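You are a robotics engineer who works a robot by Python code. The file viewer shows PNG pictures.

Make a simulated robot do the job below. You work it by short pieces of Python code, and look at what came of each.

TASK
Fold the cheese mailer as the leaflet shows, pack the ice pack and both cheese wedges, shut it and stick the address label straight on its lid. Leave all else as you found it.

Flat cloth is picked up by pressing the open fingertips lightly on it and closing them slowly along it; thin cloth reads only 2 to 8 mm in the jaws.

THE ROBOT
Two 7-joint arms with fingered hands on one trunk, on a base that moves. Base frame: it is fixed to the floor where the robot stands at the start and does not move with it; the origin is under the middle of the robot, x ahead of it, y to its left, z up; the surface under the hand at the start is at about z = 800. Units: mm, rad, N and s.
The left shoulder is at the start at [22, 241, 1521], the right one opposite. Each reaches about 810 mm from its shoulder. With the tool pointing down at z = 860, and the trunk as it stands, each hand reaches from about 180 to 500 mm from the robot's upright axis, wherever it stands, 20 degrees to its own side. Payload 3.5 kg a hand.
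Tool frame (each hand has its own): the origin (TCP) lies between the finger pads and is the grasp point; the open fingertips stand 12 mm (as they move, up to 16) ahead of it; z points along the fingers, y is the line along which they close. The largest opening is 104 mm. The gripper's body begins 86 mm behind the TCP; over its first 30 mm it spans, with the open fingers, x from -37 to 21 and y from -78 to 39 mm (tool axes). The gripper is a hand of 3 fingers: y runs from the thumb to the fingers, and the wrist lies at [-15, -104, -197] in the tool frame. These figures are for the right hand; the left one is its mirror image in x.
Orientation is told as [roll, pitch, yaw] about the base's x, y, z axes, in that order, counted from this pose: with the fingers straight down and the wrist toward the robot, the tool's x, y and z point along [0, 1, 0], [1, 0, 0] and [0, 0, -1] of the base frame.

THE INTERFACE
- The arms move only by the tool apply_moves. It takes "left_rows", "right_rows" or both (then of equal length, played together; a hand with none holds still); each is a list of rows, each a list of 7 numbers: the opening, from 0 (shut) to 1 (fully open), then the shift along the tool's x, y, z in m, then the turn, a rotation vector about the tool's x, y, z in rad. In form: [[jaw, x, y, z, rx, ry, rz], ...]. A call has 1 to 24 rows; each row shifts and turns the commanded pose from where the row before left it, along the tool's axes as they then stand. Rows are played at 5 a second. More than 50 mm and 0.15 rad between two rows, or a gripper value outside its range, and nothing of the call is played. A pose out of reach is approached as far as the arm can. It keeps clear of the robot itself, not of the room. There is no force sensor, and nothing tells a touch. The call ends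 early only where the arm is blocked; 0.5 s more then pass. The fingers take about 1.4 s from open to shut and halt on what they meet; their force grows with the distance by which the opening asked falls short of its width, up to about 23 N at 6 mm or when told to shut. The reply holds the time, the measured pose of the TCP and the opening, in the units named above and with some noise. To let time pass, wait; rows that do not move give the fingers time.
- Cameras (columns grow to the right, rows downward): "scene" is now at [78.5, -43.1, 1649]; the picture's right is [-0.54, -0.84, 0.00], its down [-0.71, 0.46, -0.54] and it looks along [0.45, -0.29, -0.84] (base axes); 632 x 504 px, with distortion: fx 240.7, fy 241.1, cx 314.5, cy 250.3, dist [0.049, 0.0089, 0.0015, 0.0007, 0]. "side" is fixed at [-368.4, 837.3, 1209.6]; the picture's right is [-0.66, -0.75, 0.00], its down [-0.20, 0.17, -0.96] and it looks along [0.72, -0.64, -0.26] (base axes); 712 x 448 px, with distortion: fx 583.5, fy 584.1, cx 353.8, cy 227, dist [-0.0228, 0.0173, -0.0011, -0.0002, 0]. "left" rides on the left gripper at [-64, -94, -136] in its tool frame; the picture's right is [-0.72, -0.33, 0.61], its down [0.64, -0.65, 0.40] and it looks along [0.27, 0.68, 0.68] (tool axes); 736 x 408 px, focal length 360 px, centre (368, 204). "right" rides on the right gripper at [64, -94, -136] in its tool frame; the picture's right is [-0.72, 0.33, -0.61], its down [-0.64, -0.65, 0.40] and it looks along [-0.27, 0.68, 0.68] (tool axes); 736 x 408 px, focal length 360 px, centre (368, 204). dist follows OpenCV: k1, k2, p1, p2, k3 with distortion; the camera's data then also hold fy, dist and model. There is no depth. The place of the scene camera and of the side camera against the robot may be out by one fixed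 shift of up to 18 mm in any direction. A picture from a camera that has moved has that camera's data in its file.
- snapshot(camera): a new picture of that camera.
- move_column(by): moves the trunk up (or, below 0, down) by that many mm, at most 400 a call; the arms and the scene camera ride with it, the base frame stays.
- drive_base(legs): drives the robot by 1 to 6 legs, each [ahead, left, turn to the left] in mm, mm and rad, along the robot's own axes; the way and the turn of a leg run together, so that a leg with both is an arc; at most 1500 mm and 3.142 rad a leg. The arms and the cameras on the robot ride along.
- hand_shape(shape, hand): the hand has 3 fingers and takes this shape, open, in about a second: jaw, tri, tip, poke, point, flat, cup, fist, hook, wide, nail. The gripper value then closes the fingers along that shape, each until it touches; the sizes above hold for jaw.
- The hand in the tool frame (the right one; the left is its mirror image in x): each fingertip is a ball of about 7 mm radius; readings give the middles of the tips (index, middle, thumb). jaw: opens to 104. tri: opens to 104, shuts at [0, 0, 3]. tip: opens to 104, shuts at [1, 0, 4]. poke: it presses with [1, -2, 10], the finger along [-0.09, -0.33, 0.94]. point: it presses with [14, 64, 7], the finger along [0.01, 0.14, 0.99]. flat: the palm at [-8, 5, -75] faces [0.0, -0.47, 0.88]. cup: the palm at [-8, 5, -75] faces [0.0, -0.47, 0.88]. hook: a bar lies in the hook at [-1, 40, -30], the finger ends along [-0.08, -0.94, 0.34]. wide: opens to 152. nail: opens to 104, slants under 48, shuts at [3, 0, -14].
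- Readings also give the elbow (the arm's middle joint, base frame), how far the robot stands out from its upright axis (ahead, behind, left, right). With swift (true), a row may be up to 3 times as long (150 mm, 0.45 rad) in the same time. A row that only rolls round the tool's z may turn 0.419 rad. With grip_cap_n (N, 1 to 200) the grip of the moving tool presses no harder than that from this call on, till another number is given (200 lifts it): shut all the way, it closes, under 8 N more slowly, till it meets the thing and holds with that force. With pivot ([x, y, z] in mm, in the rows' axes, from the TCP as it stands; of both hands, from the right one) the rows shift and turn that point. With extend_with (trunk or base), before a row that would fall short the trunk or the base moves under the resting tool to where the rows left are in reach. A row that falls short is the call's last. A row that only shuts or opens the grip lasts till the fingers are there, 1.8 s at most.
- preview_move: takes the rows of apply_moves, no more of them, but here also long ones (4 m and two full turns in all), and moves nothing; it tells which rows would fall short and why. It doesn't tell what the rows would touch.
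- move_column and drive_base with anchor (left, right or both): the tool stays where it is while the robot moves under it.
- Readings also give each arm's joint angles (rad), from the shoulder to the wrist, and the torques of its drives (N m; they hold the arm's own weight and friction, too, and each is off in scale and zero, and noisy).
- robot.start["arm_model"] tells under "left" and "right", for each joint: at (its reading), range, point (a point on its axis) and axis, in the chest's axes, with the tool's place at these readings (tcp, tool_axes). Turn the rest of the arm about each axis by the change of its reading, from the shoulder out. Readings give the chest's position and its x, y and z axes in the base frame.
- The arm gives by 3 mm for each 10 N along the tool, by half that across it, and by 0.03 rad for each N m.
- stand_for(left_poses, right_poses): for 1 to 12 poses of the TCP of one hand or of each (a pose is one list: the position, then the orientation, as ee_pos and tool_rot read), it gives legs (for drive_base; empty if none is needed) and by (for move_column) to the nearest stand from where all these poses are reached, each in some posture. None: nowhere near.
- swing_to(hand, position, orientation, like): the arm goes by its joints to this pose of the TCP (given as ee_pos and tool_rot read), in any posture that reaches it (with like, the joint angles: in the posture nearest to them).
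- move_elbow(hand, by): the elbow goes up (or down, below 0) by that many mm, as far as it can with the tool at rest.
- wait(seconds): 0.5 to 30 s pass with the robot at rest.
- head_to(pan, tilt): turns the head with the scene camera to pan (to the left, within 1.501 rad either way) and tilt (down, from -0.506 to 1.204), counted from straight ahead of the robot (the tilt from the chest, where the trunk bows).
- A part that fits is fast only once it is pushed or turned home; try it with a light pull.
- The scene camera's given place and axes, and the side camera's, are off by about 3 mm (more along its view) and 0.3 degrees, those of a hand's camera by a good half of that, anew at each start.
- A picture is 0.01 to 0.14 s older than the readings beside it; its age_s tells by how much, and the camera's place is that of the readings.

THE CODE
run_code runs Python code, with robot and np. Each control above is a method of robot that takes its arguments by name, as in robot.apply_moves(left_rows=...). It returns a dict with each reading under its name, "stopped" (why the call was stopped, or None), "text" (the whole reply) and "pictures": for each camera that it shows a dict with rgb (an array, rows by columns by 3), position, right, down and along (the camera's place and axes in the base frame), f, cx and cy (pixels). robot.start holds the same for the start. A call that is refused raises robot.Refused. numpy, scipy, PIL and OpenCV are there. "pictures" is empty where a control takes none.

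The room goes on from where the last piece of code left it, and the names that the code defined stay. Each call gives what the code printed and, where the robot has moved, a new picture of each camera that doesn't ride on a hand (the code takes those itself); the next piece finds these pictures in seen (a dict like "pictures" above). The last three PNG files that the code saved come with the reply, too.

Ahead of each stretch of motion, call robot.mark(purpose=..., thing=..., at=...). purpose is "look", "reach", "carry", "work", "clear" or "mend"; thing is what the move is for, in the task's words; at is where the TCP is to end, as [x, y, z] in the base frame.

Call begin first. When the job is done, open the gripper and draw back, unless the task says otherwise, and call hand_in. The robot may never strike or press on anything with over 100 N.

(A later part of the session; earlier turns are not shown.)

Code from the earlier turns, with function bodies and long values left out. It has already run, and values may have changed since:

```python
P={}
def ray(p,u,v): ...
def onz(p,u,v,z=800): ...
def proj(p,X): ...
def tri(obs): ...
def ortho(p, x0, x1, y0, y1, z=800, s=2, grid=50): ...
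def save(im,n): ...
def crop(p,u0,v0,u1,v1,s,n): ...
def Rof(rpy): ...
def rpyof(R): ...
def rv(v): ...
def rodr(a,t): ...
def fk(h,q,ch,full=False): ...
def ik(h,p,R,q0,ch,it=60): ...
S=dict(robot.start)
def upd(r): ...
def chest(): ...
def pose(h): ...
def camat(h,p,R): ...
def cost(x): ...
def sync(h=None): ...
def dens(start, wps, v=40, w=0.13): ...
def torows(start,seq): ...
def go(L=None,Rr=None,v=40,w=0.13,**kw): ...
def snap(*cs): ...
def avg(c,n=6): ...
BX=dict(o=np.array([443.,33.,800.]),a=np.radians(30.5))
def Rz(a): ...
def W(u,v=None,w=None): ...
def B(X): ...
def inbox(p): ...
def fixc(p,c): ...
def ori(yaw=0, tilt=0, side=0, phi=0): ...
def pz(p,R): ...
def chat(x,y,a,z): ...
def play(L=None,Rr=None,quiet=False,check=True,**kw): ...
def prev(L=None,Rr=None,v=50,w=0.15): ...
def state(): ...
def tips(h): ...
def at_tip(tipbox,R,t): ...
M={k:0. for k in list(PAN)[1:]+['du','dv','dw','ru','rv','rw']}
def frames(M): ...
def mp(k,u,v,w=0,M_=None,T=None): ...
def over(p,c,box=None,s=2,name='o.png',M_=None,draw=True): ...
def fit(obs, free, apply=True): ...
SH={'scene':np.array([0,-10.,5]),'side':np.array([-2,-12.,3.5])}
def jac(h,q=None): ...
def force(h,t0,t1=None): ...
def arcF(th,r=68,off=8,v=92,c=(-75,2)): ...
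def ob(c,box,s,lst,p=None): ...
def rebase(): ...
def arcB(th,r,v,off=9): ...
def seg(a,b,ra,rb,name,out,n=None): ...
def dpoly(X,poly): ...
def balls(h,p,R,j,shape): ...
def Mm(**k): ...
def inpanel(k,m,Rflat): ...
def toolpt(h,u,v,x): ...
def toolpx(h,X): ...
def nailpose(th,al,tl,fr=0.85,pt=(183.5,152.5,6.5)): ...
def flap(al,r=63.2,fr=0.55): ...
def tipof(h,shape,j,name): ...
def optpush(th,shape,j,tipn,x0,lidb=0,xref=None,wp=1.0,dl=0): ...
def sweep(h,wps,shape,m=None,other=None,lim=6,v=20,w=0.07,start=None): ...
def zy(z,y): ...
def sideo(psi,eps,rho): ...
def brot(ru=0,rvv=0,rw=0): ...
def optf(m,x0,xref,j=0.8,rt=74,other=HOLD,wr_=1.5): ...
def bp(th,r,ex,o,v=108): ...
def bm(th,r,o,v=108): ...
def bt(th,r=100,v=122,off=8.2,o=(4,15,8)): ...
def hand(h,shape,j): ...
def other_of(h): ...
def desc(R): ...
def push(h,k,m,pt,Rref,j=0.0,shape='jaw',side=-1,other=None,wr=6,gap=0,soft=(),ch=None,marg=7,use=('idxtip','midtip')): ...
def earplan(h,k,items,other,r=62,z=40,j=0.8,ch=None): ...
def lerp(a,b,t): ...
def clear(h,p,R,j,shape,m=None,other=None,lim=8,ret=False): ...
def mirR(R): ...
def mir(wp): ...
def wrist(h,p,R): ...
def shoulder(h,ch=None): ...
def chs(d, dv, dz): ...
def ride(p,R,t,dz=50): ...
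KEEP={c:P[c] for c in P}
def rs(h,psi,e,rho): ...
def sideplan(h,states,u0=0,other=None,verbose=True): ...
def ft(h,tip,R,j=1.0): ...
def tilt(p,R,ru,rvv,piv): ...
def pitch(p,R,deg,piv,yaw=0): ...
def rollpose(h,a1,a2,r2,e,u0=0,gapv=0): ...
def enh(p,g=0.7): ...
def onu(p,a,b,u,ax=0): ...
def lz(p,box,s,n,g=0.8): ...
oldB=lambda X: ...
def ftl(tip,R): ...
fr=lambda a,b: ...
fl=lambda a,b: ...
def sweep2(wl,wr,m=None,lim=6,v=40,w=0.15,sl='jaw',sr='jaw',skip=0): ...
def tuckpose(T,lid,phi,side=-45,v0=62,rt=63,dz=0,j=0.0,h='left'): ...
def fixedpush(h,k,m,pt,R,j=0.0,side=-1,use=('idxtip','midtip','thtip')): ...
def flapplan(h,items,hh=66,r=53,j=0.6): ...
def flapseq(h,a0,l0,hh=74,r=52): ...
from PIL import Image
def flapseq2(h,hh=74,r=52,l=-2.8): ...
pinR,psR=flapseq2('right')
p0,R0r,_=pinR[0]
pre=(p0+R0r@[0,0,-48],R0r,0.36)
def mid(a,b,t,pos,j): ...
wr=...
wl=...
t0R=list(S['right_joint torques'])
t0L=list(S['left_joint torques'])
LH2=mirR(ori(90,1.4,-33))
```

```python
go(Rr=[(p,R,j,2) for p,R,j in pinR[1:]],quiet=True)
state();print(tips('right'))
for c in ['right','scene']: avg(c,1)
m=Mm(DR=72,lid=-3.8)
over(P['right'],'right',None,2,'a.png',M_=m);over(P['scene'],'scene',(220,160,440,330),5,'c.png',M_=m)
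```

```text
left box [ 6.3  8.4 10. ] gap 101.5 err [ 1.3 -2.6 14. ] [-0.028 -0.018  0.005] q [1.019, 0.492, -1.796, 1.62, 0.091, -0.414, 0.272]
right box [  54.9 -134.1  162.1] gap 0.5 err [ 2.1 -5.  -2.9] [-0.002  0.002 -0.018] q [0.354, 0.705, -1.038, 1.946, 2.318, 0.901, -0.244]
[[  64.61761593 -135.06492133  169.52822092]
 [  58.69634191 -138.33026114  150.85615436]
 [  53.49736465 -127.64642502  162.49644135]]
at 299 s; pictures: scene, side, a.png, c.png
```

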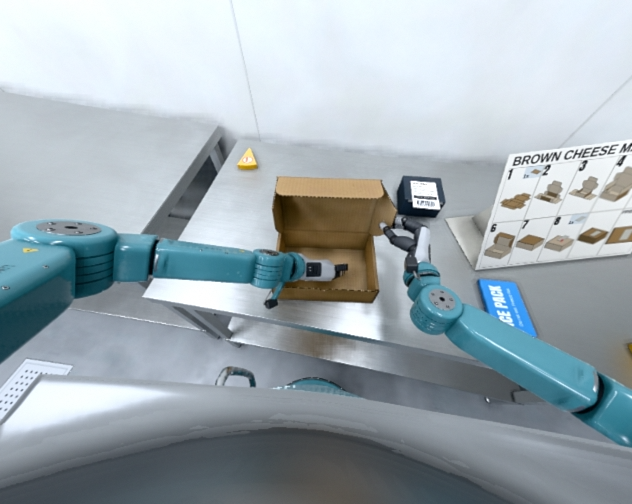

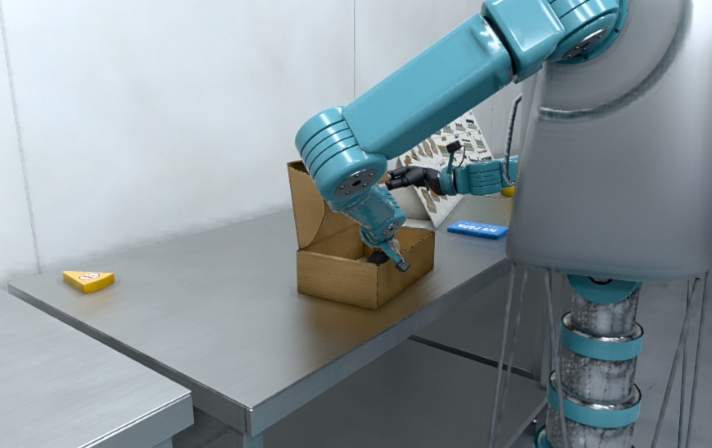

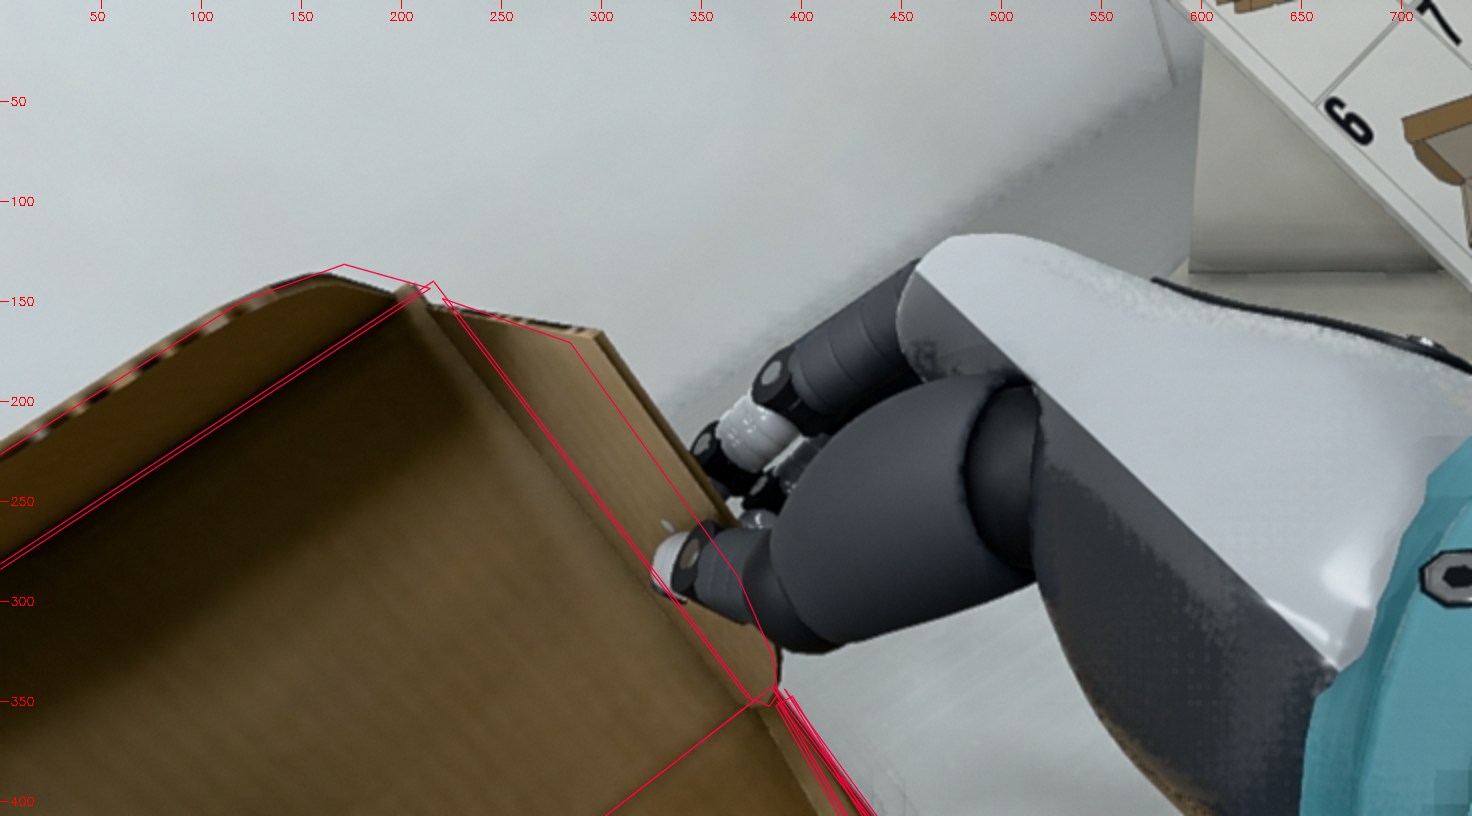

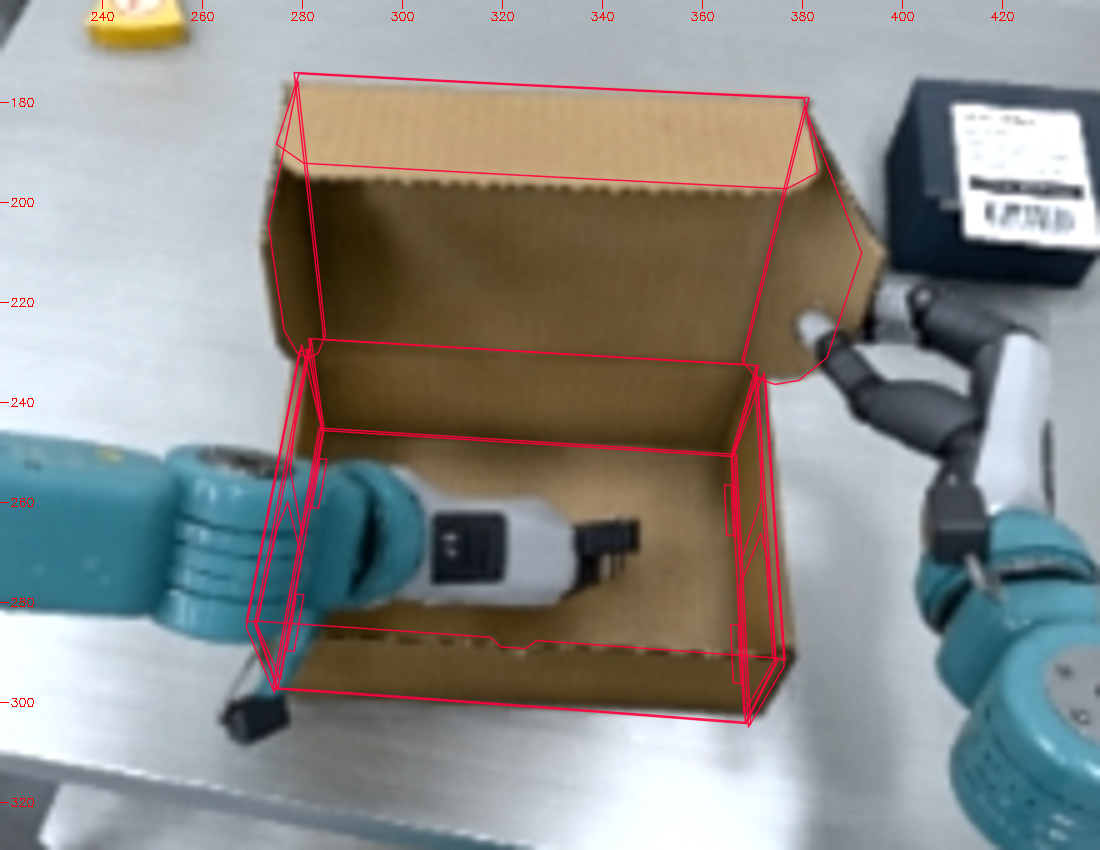

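```python
M.update(rw=1.6,DR=62)
o=ob('right',(0,0),2,[('DR',297,-189,597,335),('DR',323,-116,428,306),('lid',328,-116,412,288),('T',392,-112,325,277)])
fit(o,['lid','DR','dv','T'],apply=False)
fit(o[:3],['lid','DR','dv'],apply=True)
over(P['right'],'right',None,2,'a.png');over(P['scene'],'scene',(220,160,440,330),5,'c.png')
Rk,tk=frames(M)['DR'];print((tips('right')-tk)@Rk)
pinR,psR=flapseq2('right',l=M['lid']+1)
```

```text
{'lid': -1.6, 'DR': 65.1, 'dv': 1.9, 'T': 84.3} [[0.1, 0.1], [-2.1, 0.6], [1.1, 0.9], [0.4, -0.3]]
{'lid': -1.6, 'DR': 65.5, 'dv': 1.3} [[0.0, 0.0], [-1.2, -0.0], [2.0, 0.3]]
[[ 246.39329646 -162.85072039   -2.98085076]
 [ 227.11978608 -167.45332373   -4.29151484]
 [ 238.06229721 -168.71058816    8.17246271]]
0 [ 104. -167.  158.] [ 0.6  0.8 -0.8  1.4  2.4 -0.4 -0.1] 0 {'thtip-DR': -1, 'idxtip-DR': -1, 'midtip-DR': -1}
18 [  87. -163.  159.] [ 0.5  0.8 -0.8  1.6  2.3 -0.1 -0.1] 0 {'idxtip-DR': -2, 'thtip-DR': -1, 'midtip-DR': -1}
38 [  71. -153.  161.] [ 0.4  0.9 -1.   1.8  2.3  0.3 -0.1] 0 {'idxtip-DR': -4, 'midtip-DR': -2, 'thtip-DR': 1, 'idx-DR': 3}
55 [  60. -141.  162.] [ 0.4  0.8 -1.   1.9  2.3  0.6 -0.2] 0 {'idxtip-DR': -6, 'midtip-DR': -3, 'idx-DR': 1, 'thtip-DR': 2}
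72 [  53. -126.  164.] [ 0.3  0.7 -1.   1.9  2.3  0.9 -0.3] 0 {'idxtip-DR': -8, 'midtip-DR': -4, 'idx-DR': 0, 'thtip-DR': 3}
78 [  42. -121.  165.] [ 0.3  0.7 -1.   2.   2.3  0.9 -0.2] 0 {'idxtip-DR': -3, 'midtip-DR': 0, 'idx-DR': 5}
88 [  32. -107.  165.] [ 0.3  0.7 -1.   2.   2.3  0.8 -0.2] 0 {'idxtip-DR': -4, 'midtip-DR': -1, 'idx-DR': 4}
106 [ 27. -90. 166.] [ 0.4  0.7 -1.1  2.   2.3  0.7 -0.2] 0 {'idxtip-DR': -4, 'midtip-DR': -1, 'idx-DR': 4}
124 [ 32. -74. 166.] [ 0.4  0.7 -1.1  1.9  2.3  0.6 -0.2] 0 {'idxtip-DR': -5, 'midtip-DR': -2, 'idx-DR': 3}
at 299 s; pictures: a.png, c.png
```

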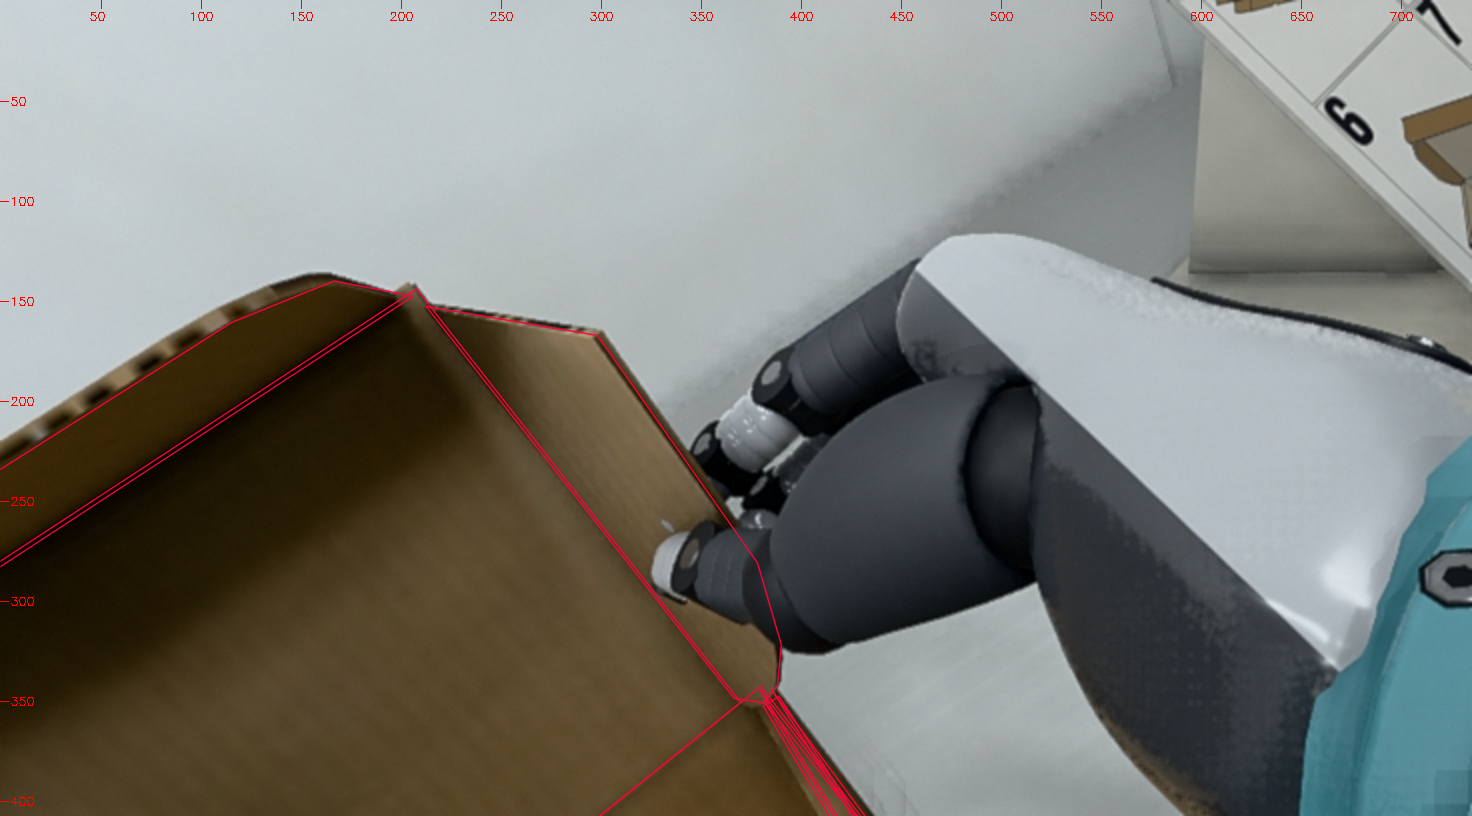

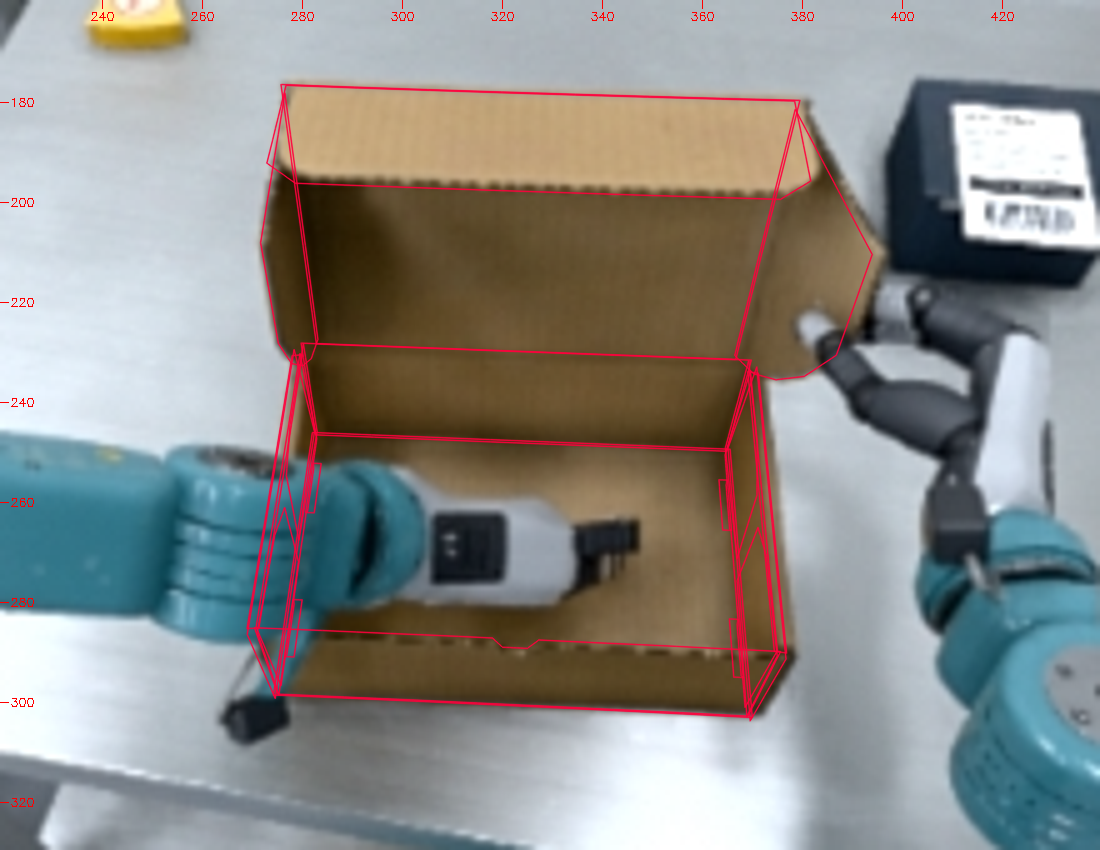

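```python
wr=[(pinR[-1][0],pinR[-1][1],0.0,1)]+[(p,R,j,2) for p,R,j in psR[:3]]
p,R,j=psR[3];pe=p+Rz(BX['a'])@[1.5,1.5,1]
wr+=[(pe,R,j,2),(pe,R,j,4)]
robot.mark(purpose='work',thing='fold the right dust flap of the lid',at=list(map(float,pe)))
go(Rr=wr,quiet=True)
snap('right');Pk=P['right'];state()
bk=[(psR[2][0],psR[2][1],0.42,1),(psR[1][0]+Rz(BX['a'])@[-3,-4,0],psR[1][1],0.5,1),(psR[1][0]+Rz(BX['a'])@[-12,-24,4],psR[1][1],0.55,1)]
robot.mark(purpose='clear',thing='right dust flap',at=list(map(float,bk[-1][0])))
go(Rr=bk,quiet=True)
state()
for c in ['right','scene']: avg(c,3)
over(Pk,'right',None,2,'a.png',M_=Mm(DR=130,lid=-2));over(P['right'],'right',None,2,'b.png',M_=Mm(DR=90));over(P['scene'],'scene',(220,160,440,330),5,'c.png',M_=Mm(DR=90))
```

```text
left box [5.9 8.4 9.8] gap 100.4 err [ 0.9 -2.6 13.8] [-0.028 -0.018  0.006] q [1.019, 0.49, -1.796, 1.618, 0.091, -0.414, 0.271]
right box [ 33.8 -72.8 167.5] gap 43.9 err [0.6 0.  0.4] [ 0.006 -0.004 -0.006] q [0.407, 0.71, -1.094, 1.929, 2.3, 0.634, -0.195]
left box [6.  8.3 9.9] gap 99.5 err [ 1.  -2.7 13.9] [-0.032 -0.019  0.003] q [1.018, 0.49, -1.796, 1.616, 0.089, -0.41, 0.272]
right box [  20.6 -130.4  168.7] gap 55.6 err [ 0.3  0.3 -0.7] [-0.001 -0.005  0.004] q [0.288, 0.803, -1.028, 2.032, 2.255, 0.787, -0.152]
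at 303 s; pictures: scene, side, a.png, b.png, c.png
```

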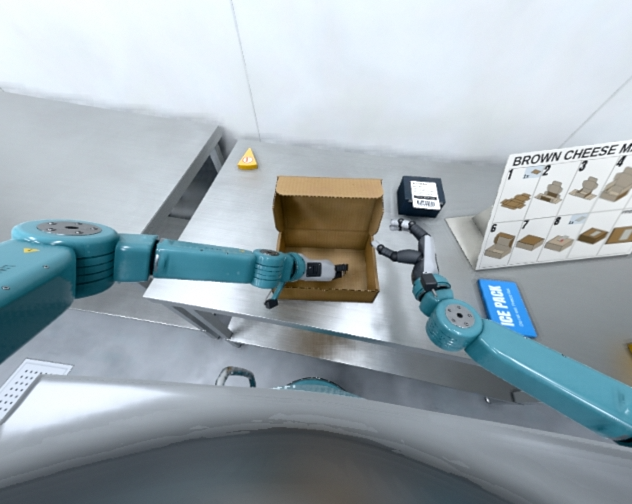

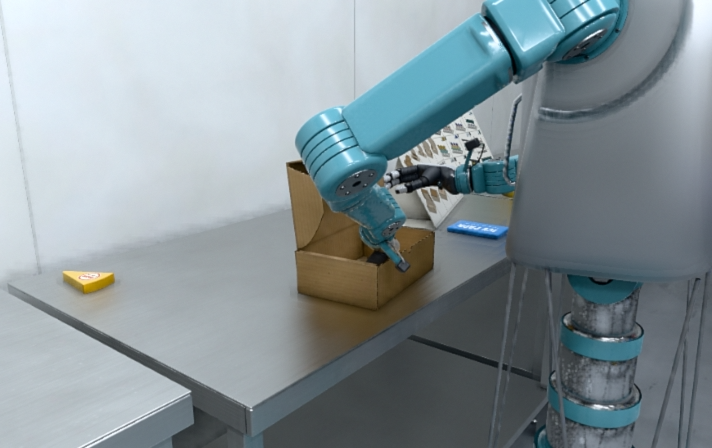

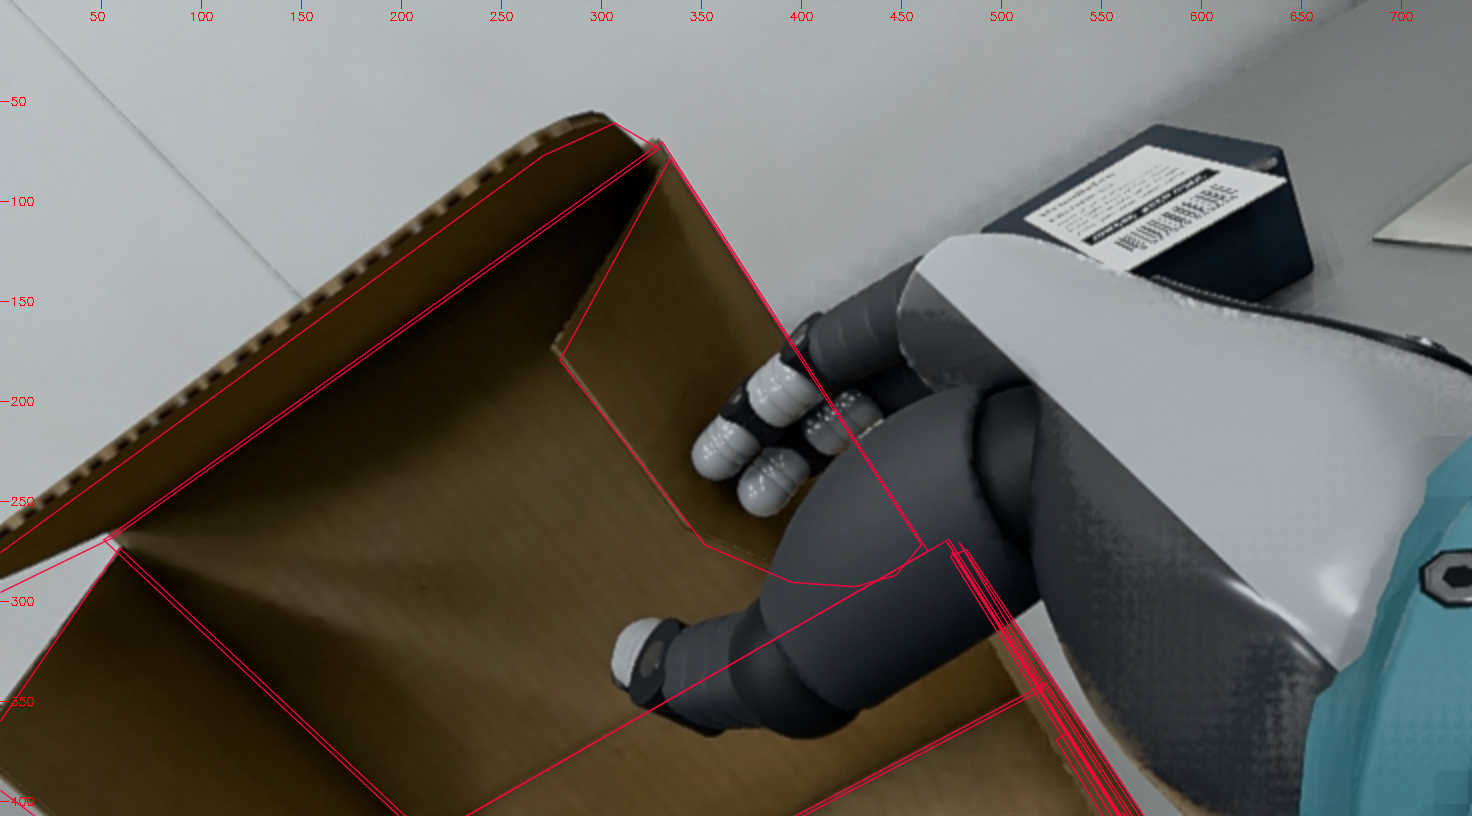

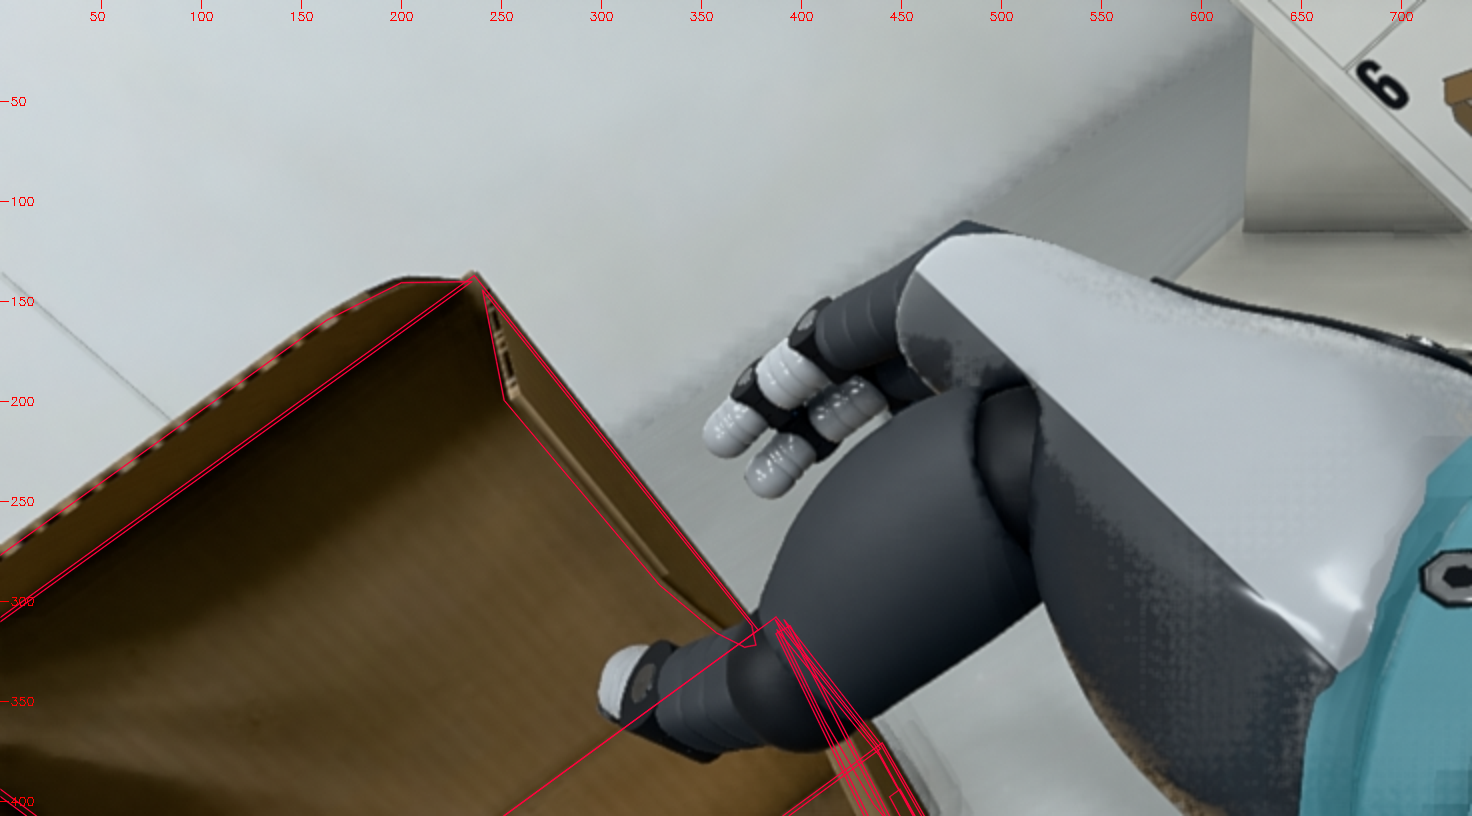

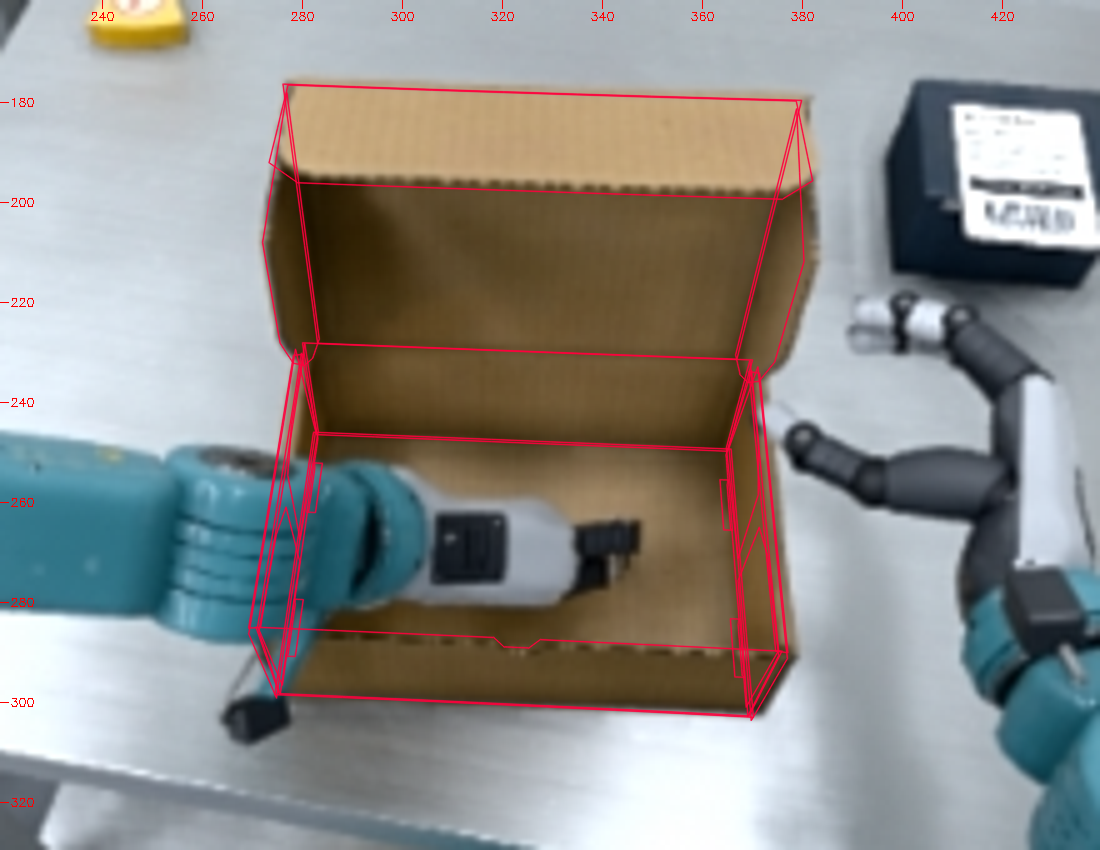

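```python
o=ob('right',(0,0),2,[('DR',297,-189,512,399),('DR',323,-116,486,292),('lid',328,-116,474,276),('DR',235,-188,664,577)])
fit(o,['lid','DR'],apply=True);rebase()
print(KEEP.keys(), robot.start['pictures'].keys())
ps0=robot.start['pictures']['scene']
save(np.array(Image.fromarray(ps0['rgb']).resize((1264,1008),Image.BICUBIC)),'a.png')
save(np.array(Image.fromarray(KEEP['scene']['rgb']).resize((1264,1008),Image.BICUBIC)),'b.png')
```

```text
{'lid': -1.7, 'DR': 88.4} [[-0.8, -2.3], [-1.9, -1.2], [-0.0, -0.5], [0.7, 1.5]]
[435.4098451   69.74713908 800.        ] 18.079534442377486
dict_keys(['scene', 'side', 'left', 'right']) dict_keys(['scene', 'right', 'left', 'side'])
at 303 s; pictures: a.png, b.png
```

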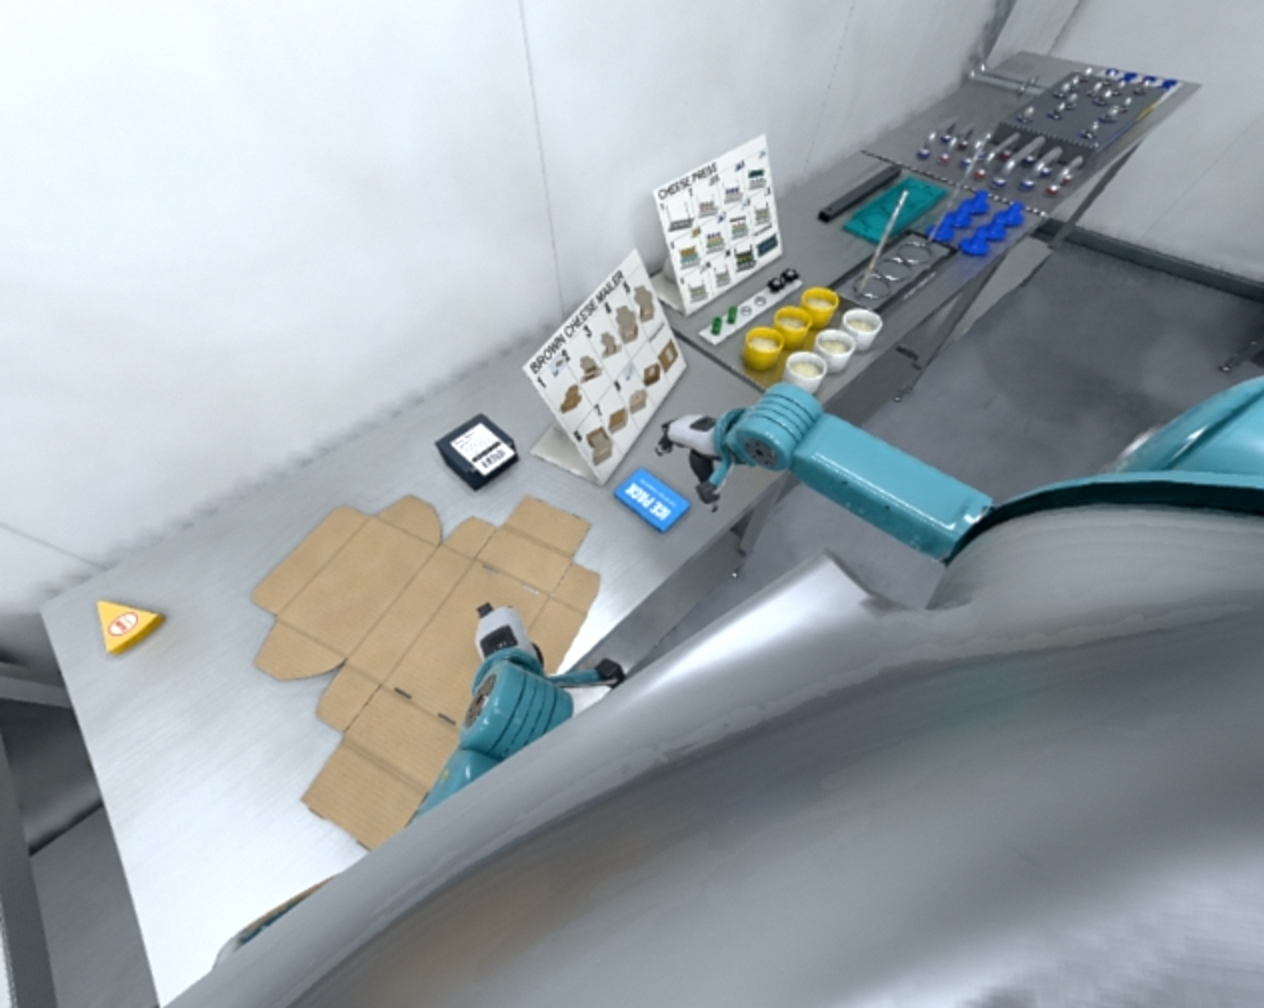

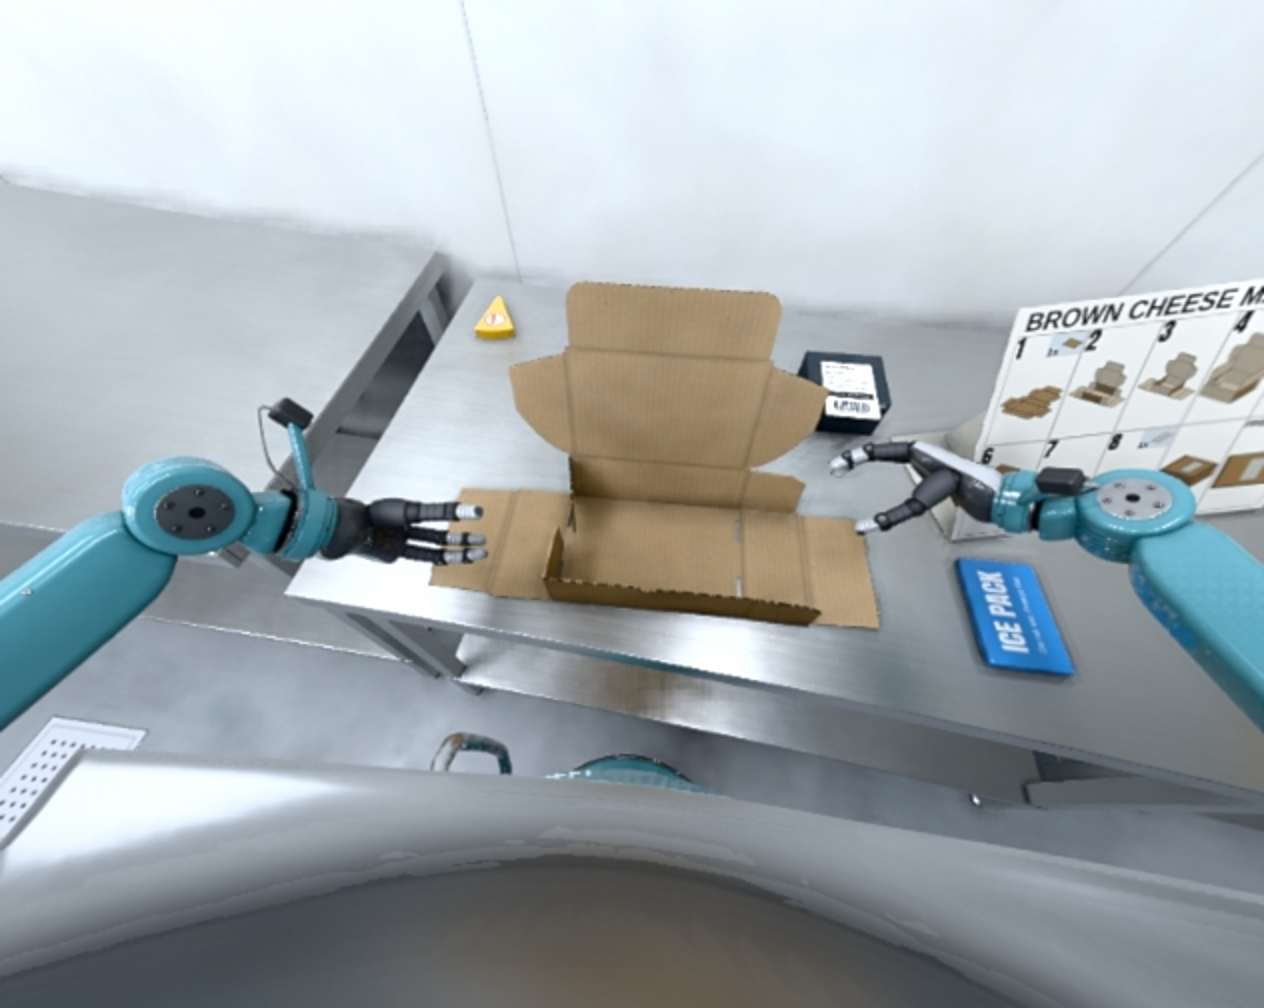

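```python
avg('scene',6);Sc1=P['scene']
robot.mark(purpose='look',thing='ice pack and right cheese wedge',at=list(map(float,pose('right')[0])))
r=robot.head_to(pan=-0.35,tilt=1.0);upd(r)
avg('scene',6);avg('side',6);Sc2=P['scene']
crop(KEEP['scene'],460,265,560,350,10,'a.png');crop(robot.start['pictures']['scene'],295,225,355,275,14,'b.png');crop(P['side'],430,170,540,250,10,'c.png')
```

```text
at 304 s; pictures: scene, side, a.png, b.png, c.png
```

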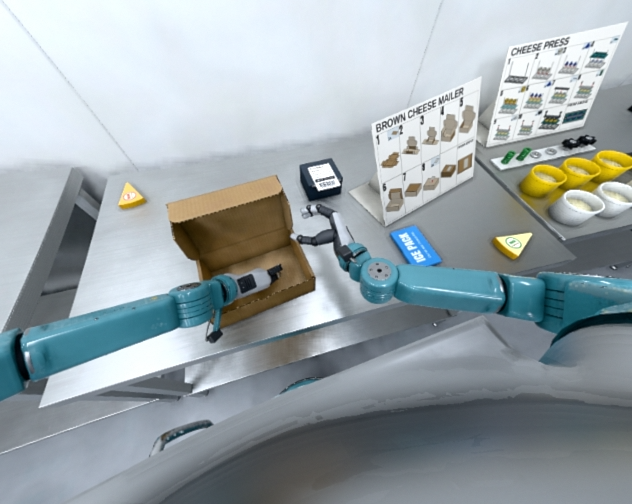

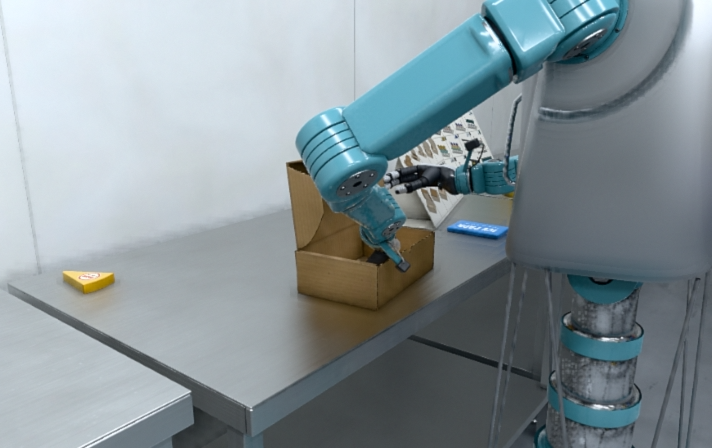

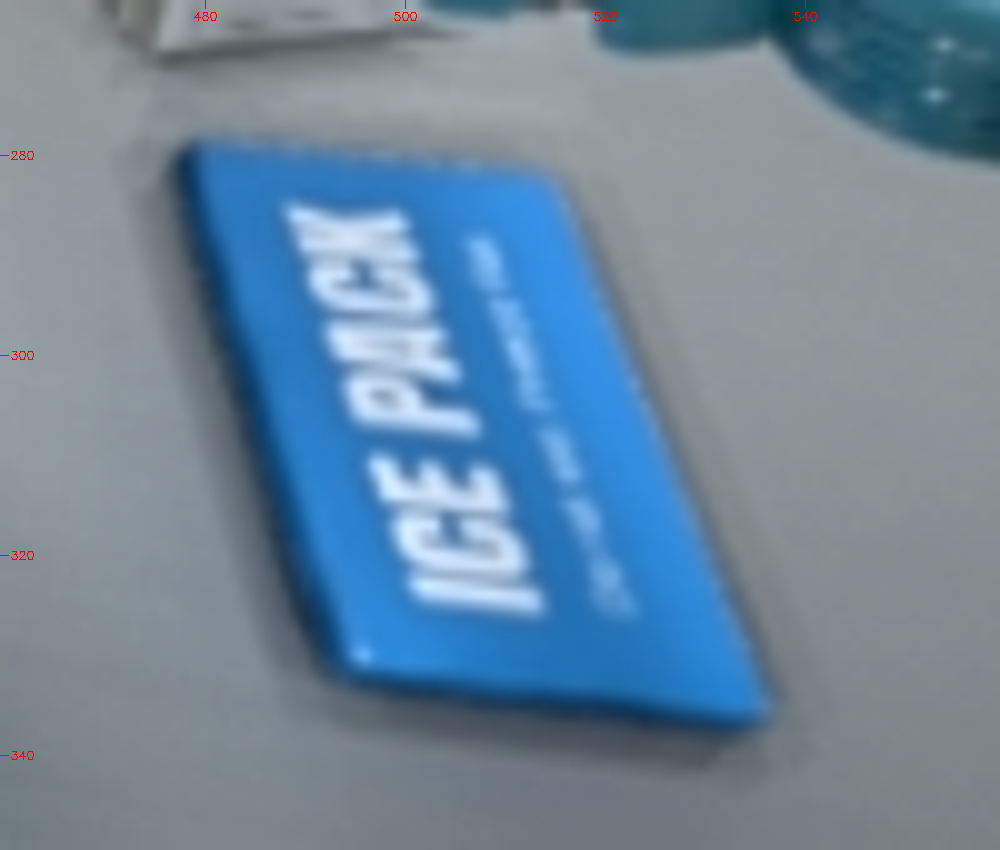

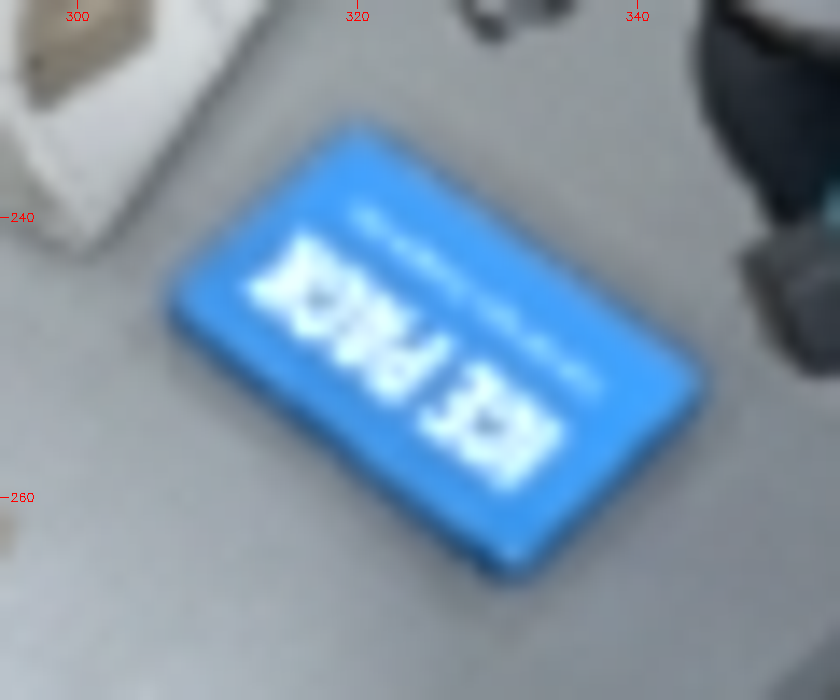

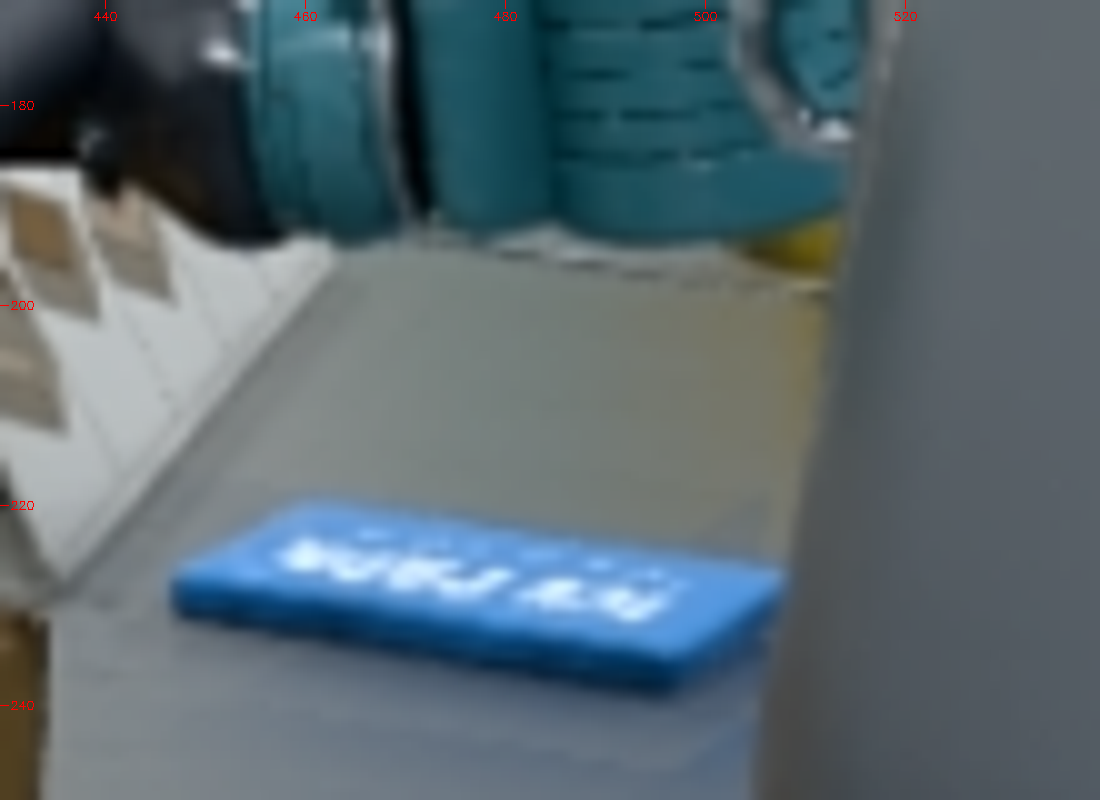

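```python
def px(p,c,box,s,a,b): return (fixc(p,c),a/s+box[0]-.5,b/s+box[1]-.5)
print(SH)
K=KEEP['scene'];S0=robot.start['pictures']['scene'];Sd=P['side']
IC={}
for n,a,b,c in [('FL',(192,140),(165,295),(168,578)),('FR',(555,178),(358,118),(315,500)),('NR',(775,718),(712,380),(795,572)),('NL',(345,675),(515,575),(672,660))]:
    X,e=tri([px(K,'scene',(460,265),10,*a),px(S0,'scene',(295,225),14,*b),px(Sd,'side',(430,170),10,*c)]);IC[n]=X
    print(n,np.round(X,1),e,np.round(onz(*px(K,'scene',(460,265),10,*a),812)),np.round(onz(*px(S0,'scene',(295,225),14,*b),812)))
crop(Sc2,480,220,545,275,16,'a.png');crop(Sc1,225,135,275,180,18,'b.png');crop(Sd,50,255,130,305,14,'c.png')
```

```text
{'scene': array([  0., -10.,   5.]), 'side': array([ -2. , -12. ,   3.5])}
FL [ 569.  -330.5  810. ] [array([-0.3, -0.8]), array([0.1, 0.1]), array([0.5, 0.2])] [ 565. -330.  812.] [ 569. -330.  812.]
FR [ 589.1 -414.6  812.9] [array([ 0. , -0.9]), array([0.3, 0.4]), array([0. , 0.1])] [ 587. -415.  812.] [ 592. -415.  812.]
NR [ 455.3 -447.9  813.6] [array([-0.3, -0.7]), array([-0.2, -0.1]), array([0.9, 0.2])] [ 455. -449.  812.] [ 455. -449.  812.]
NL [ 432.9 -362.8  810.8] [array([-0.4, -1.5]), array([0. , 0.2]), array([1.1, 0.3])] [ 429. -363.  812.] [ 433. -363.  812.]
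at 304 s; pictures: a.png, b.png, c.png
```

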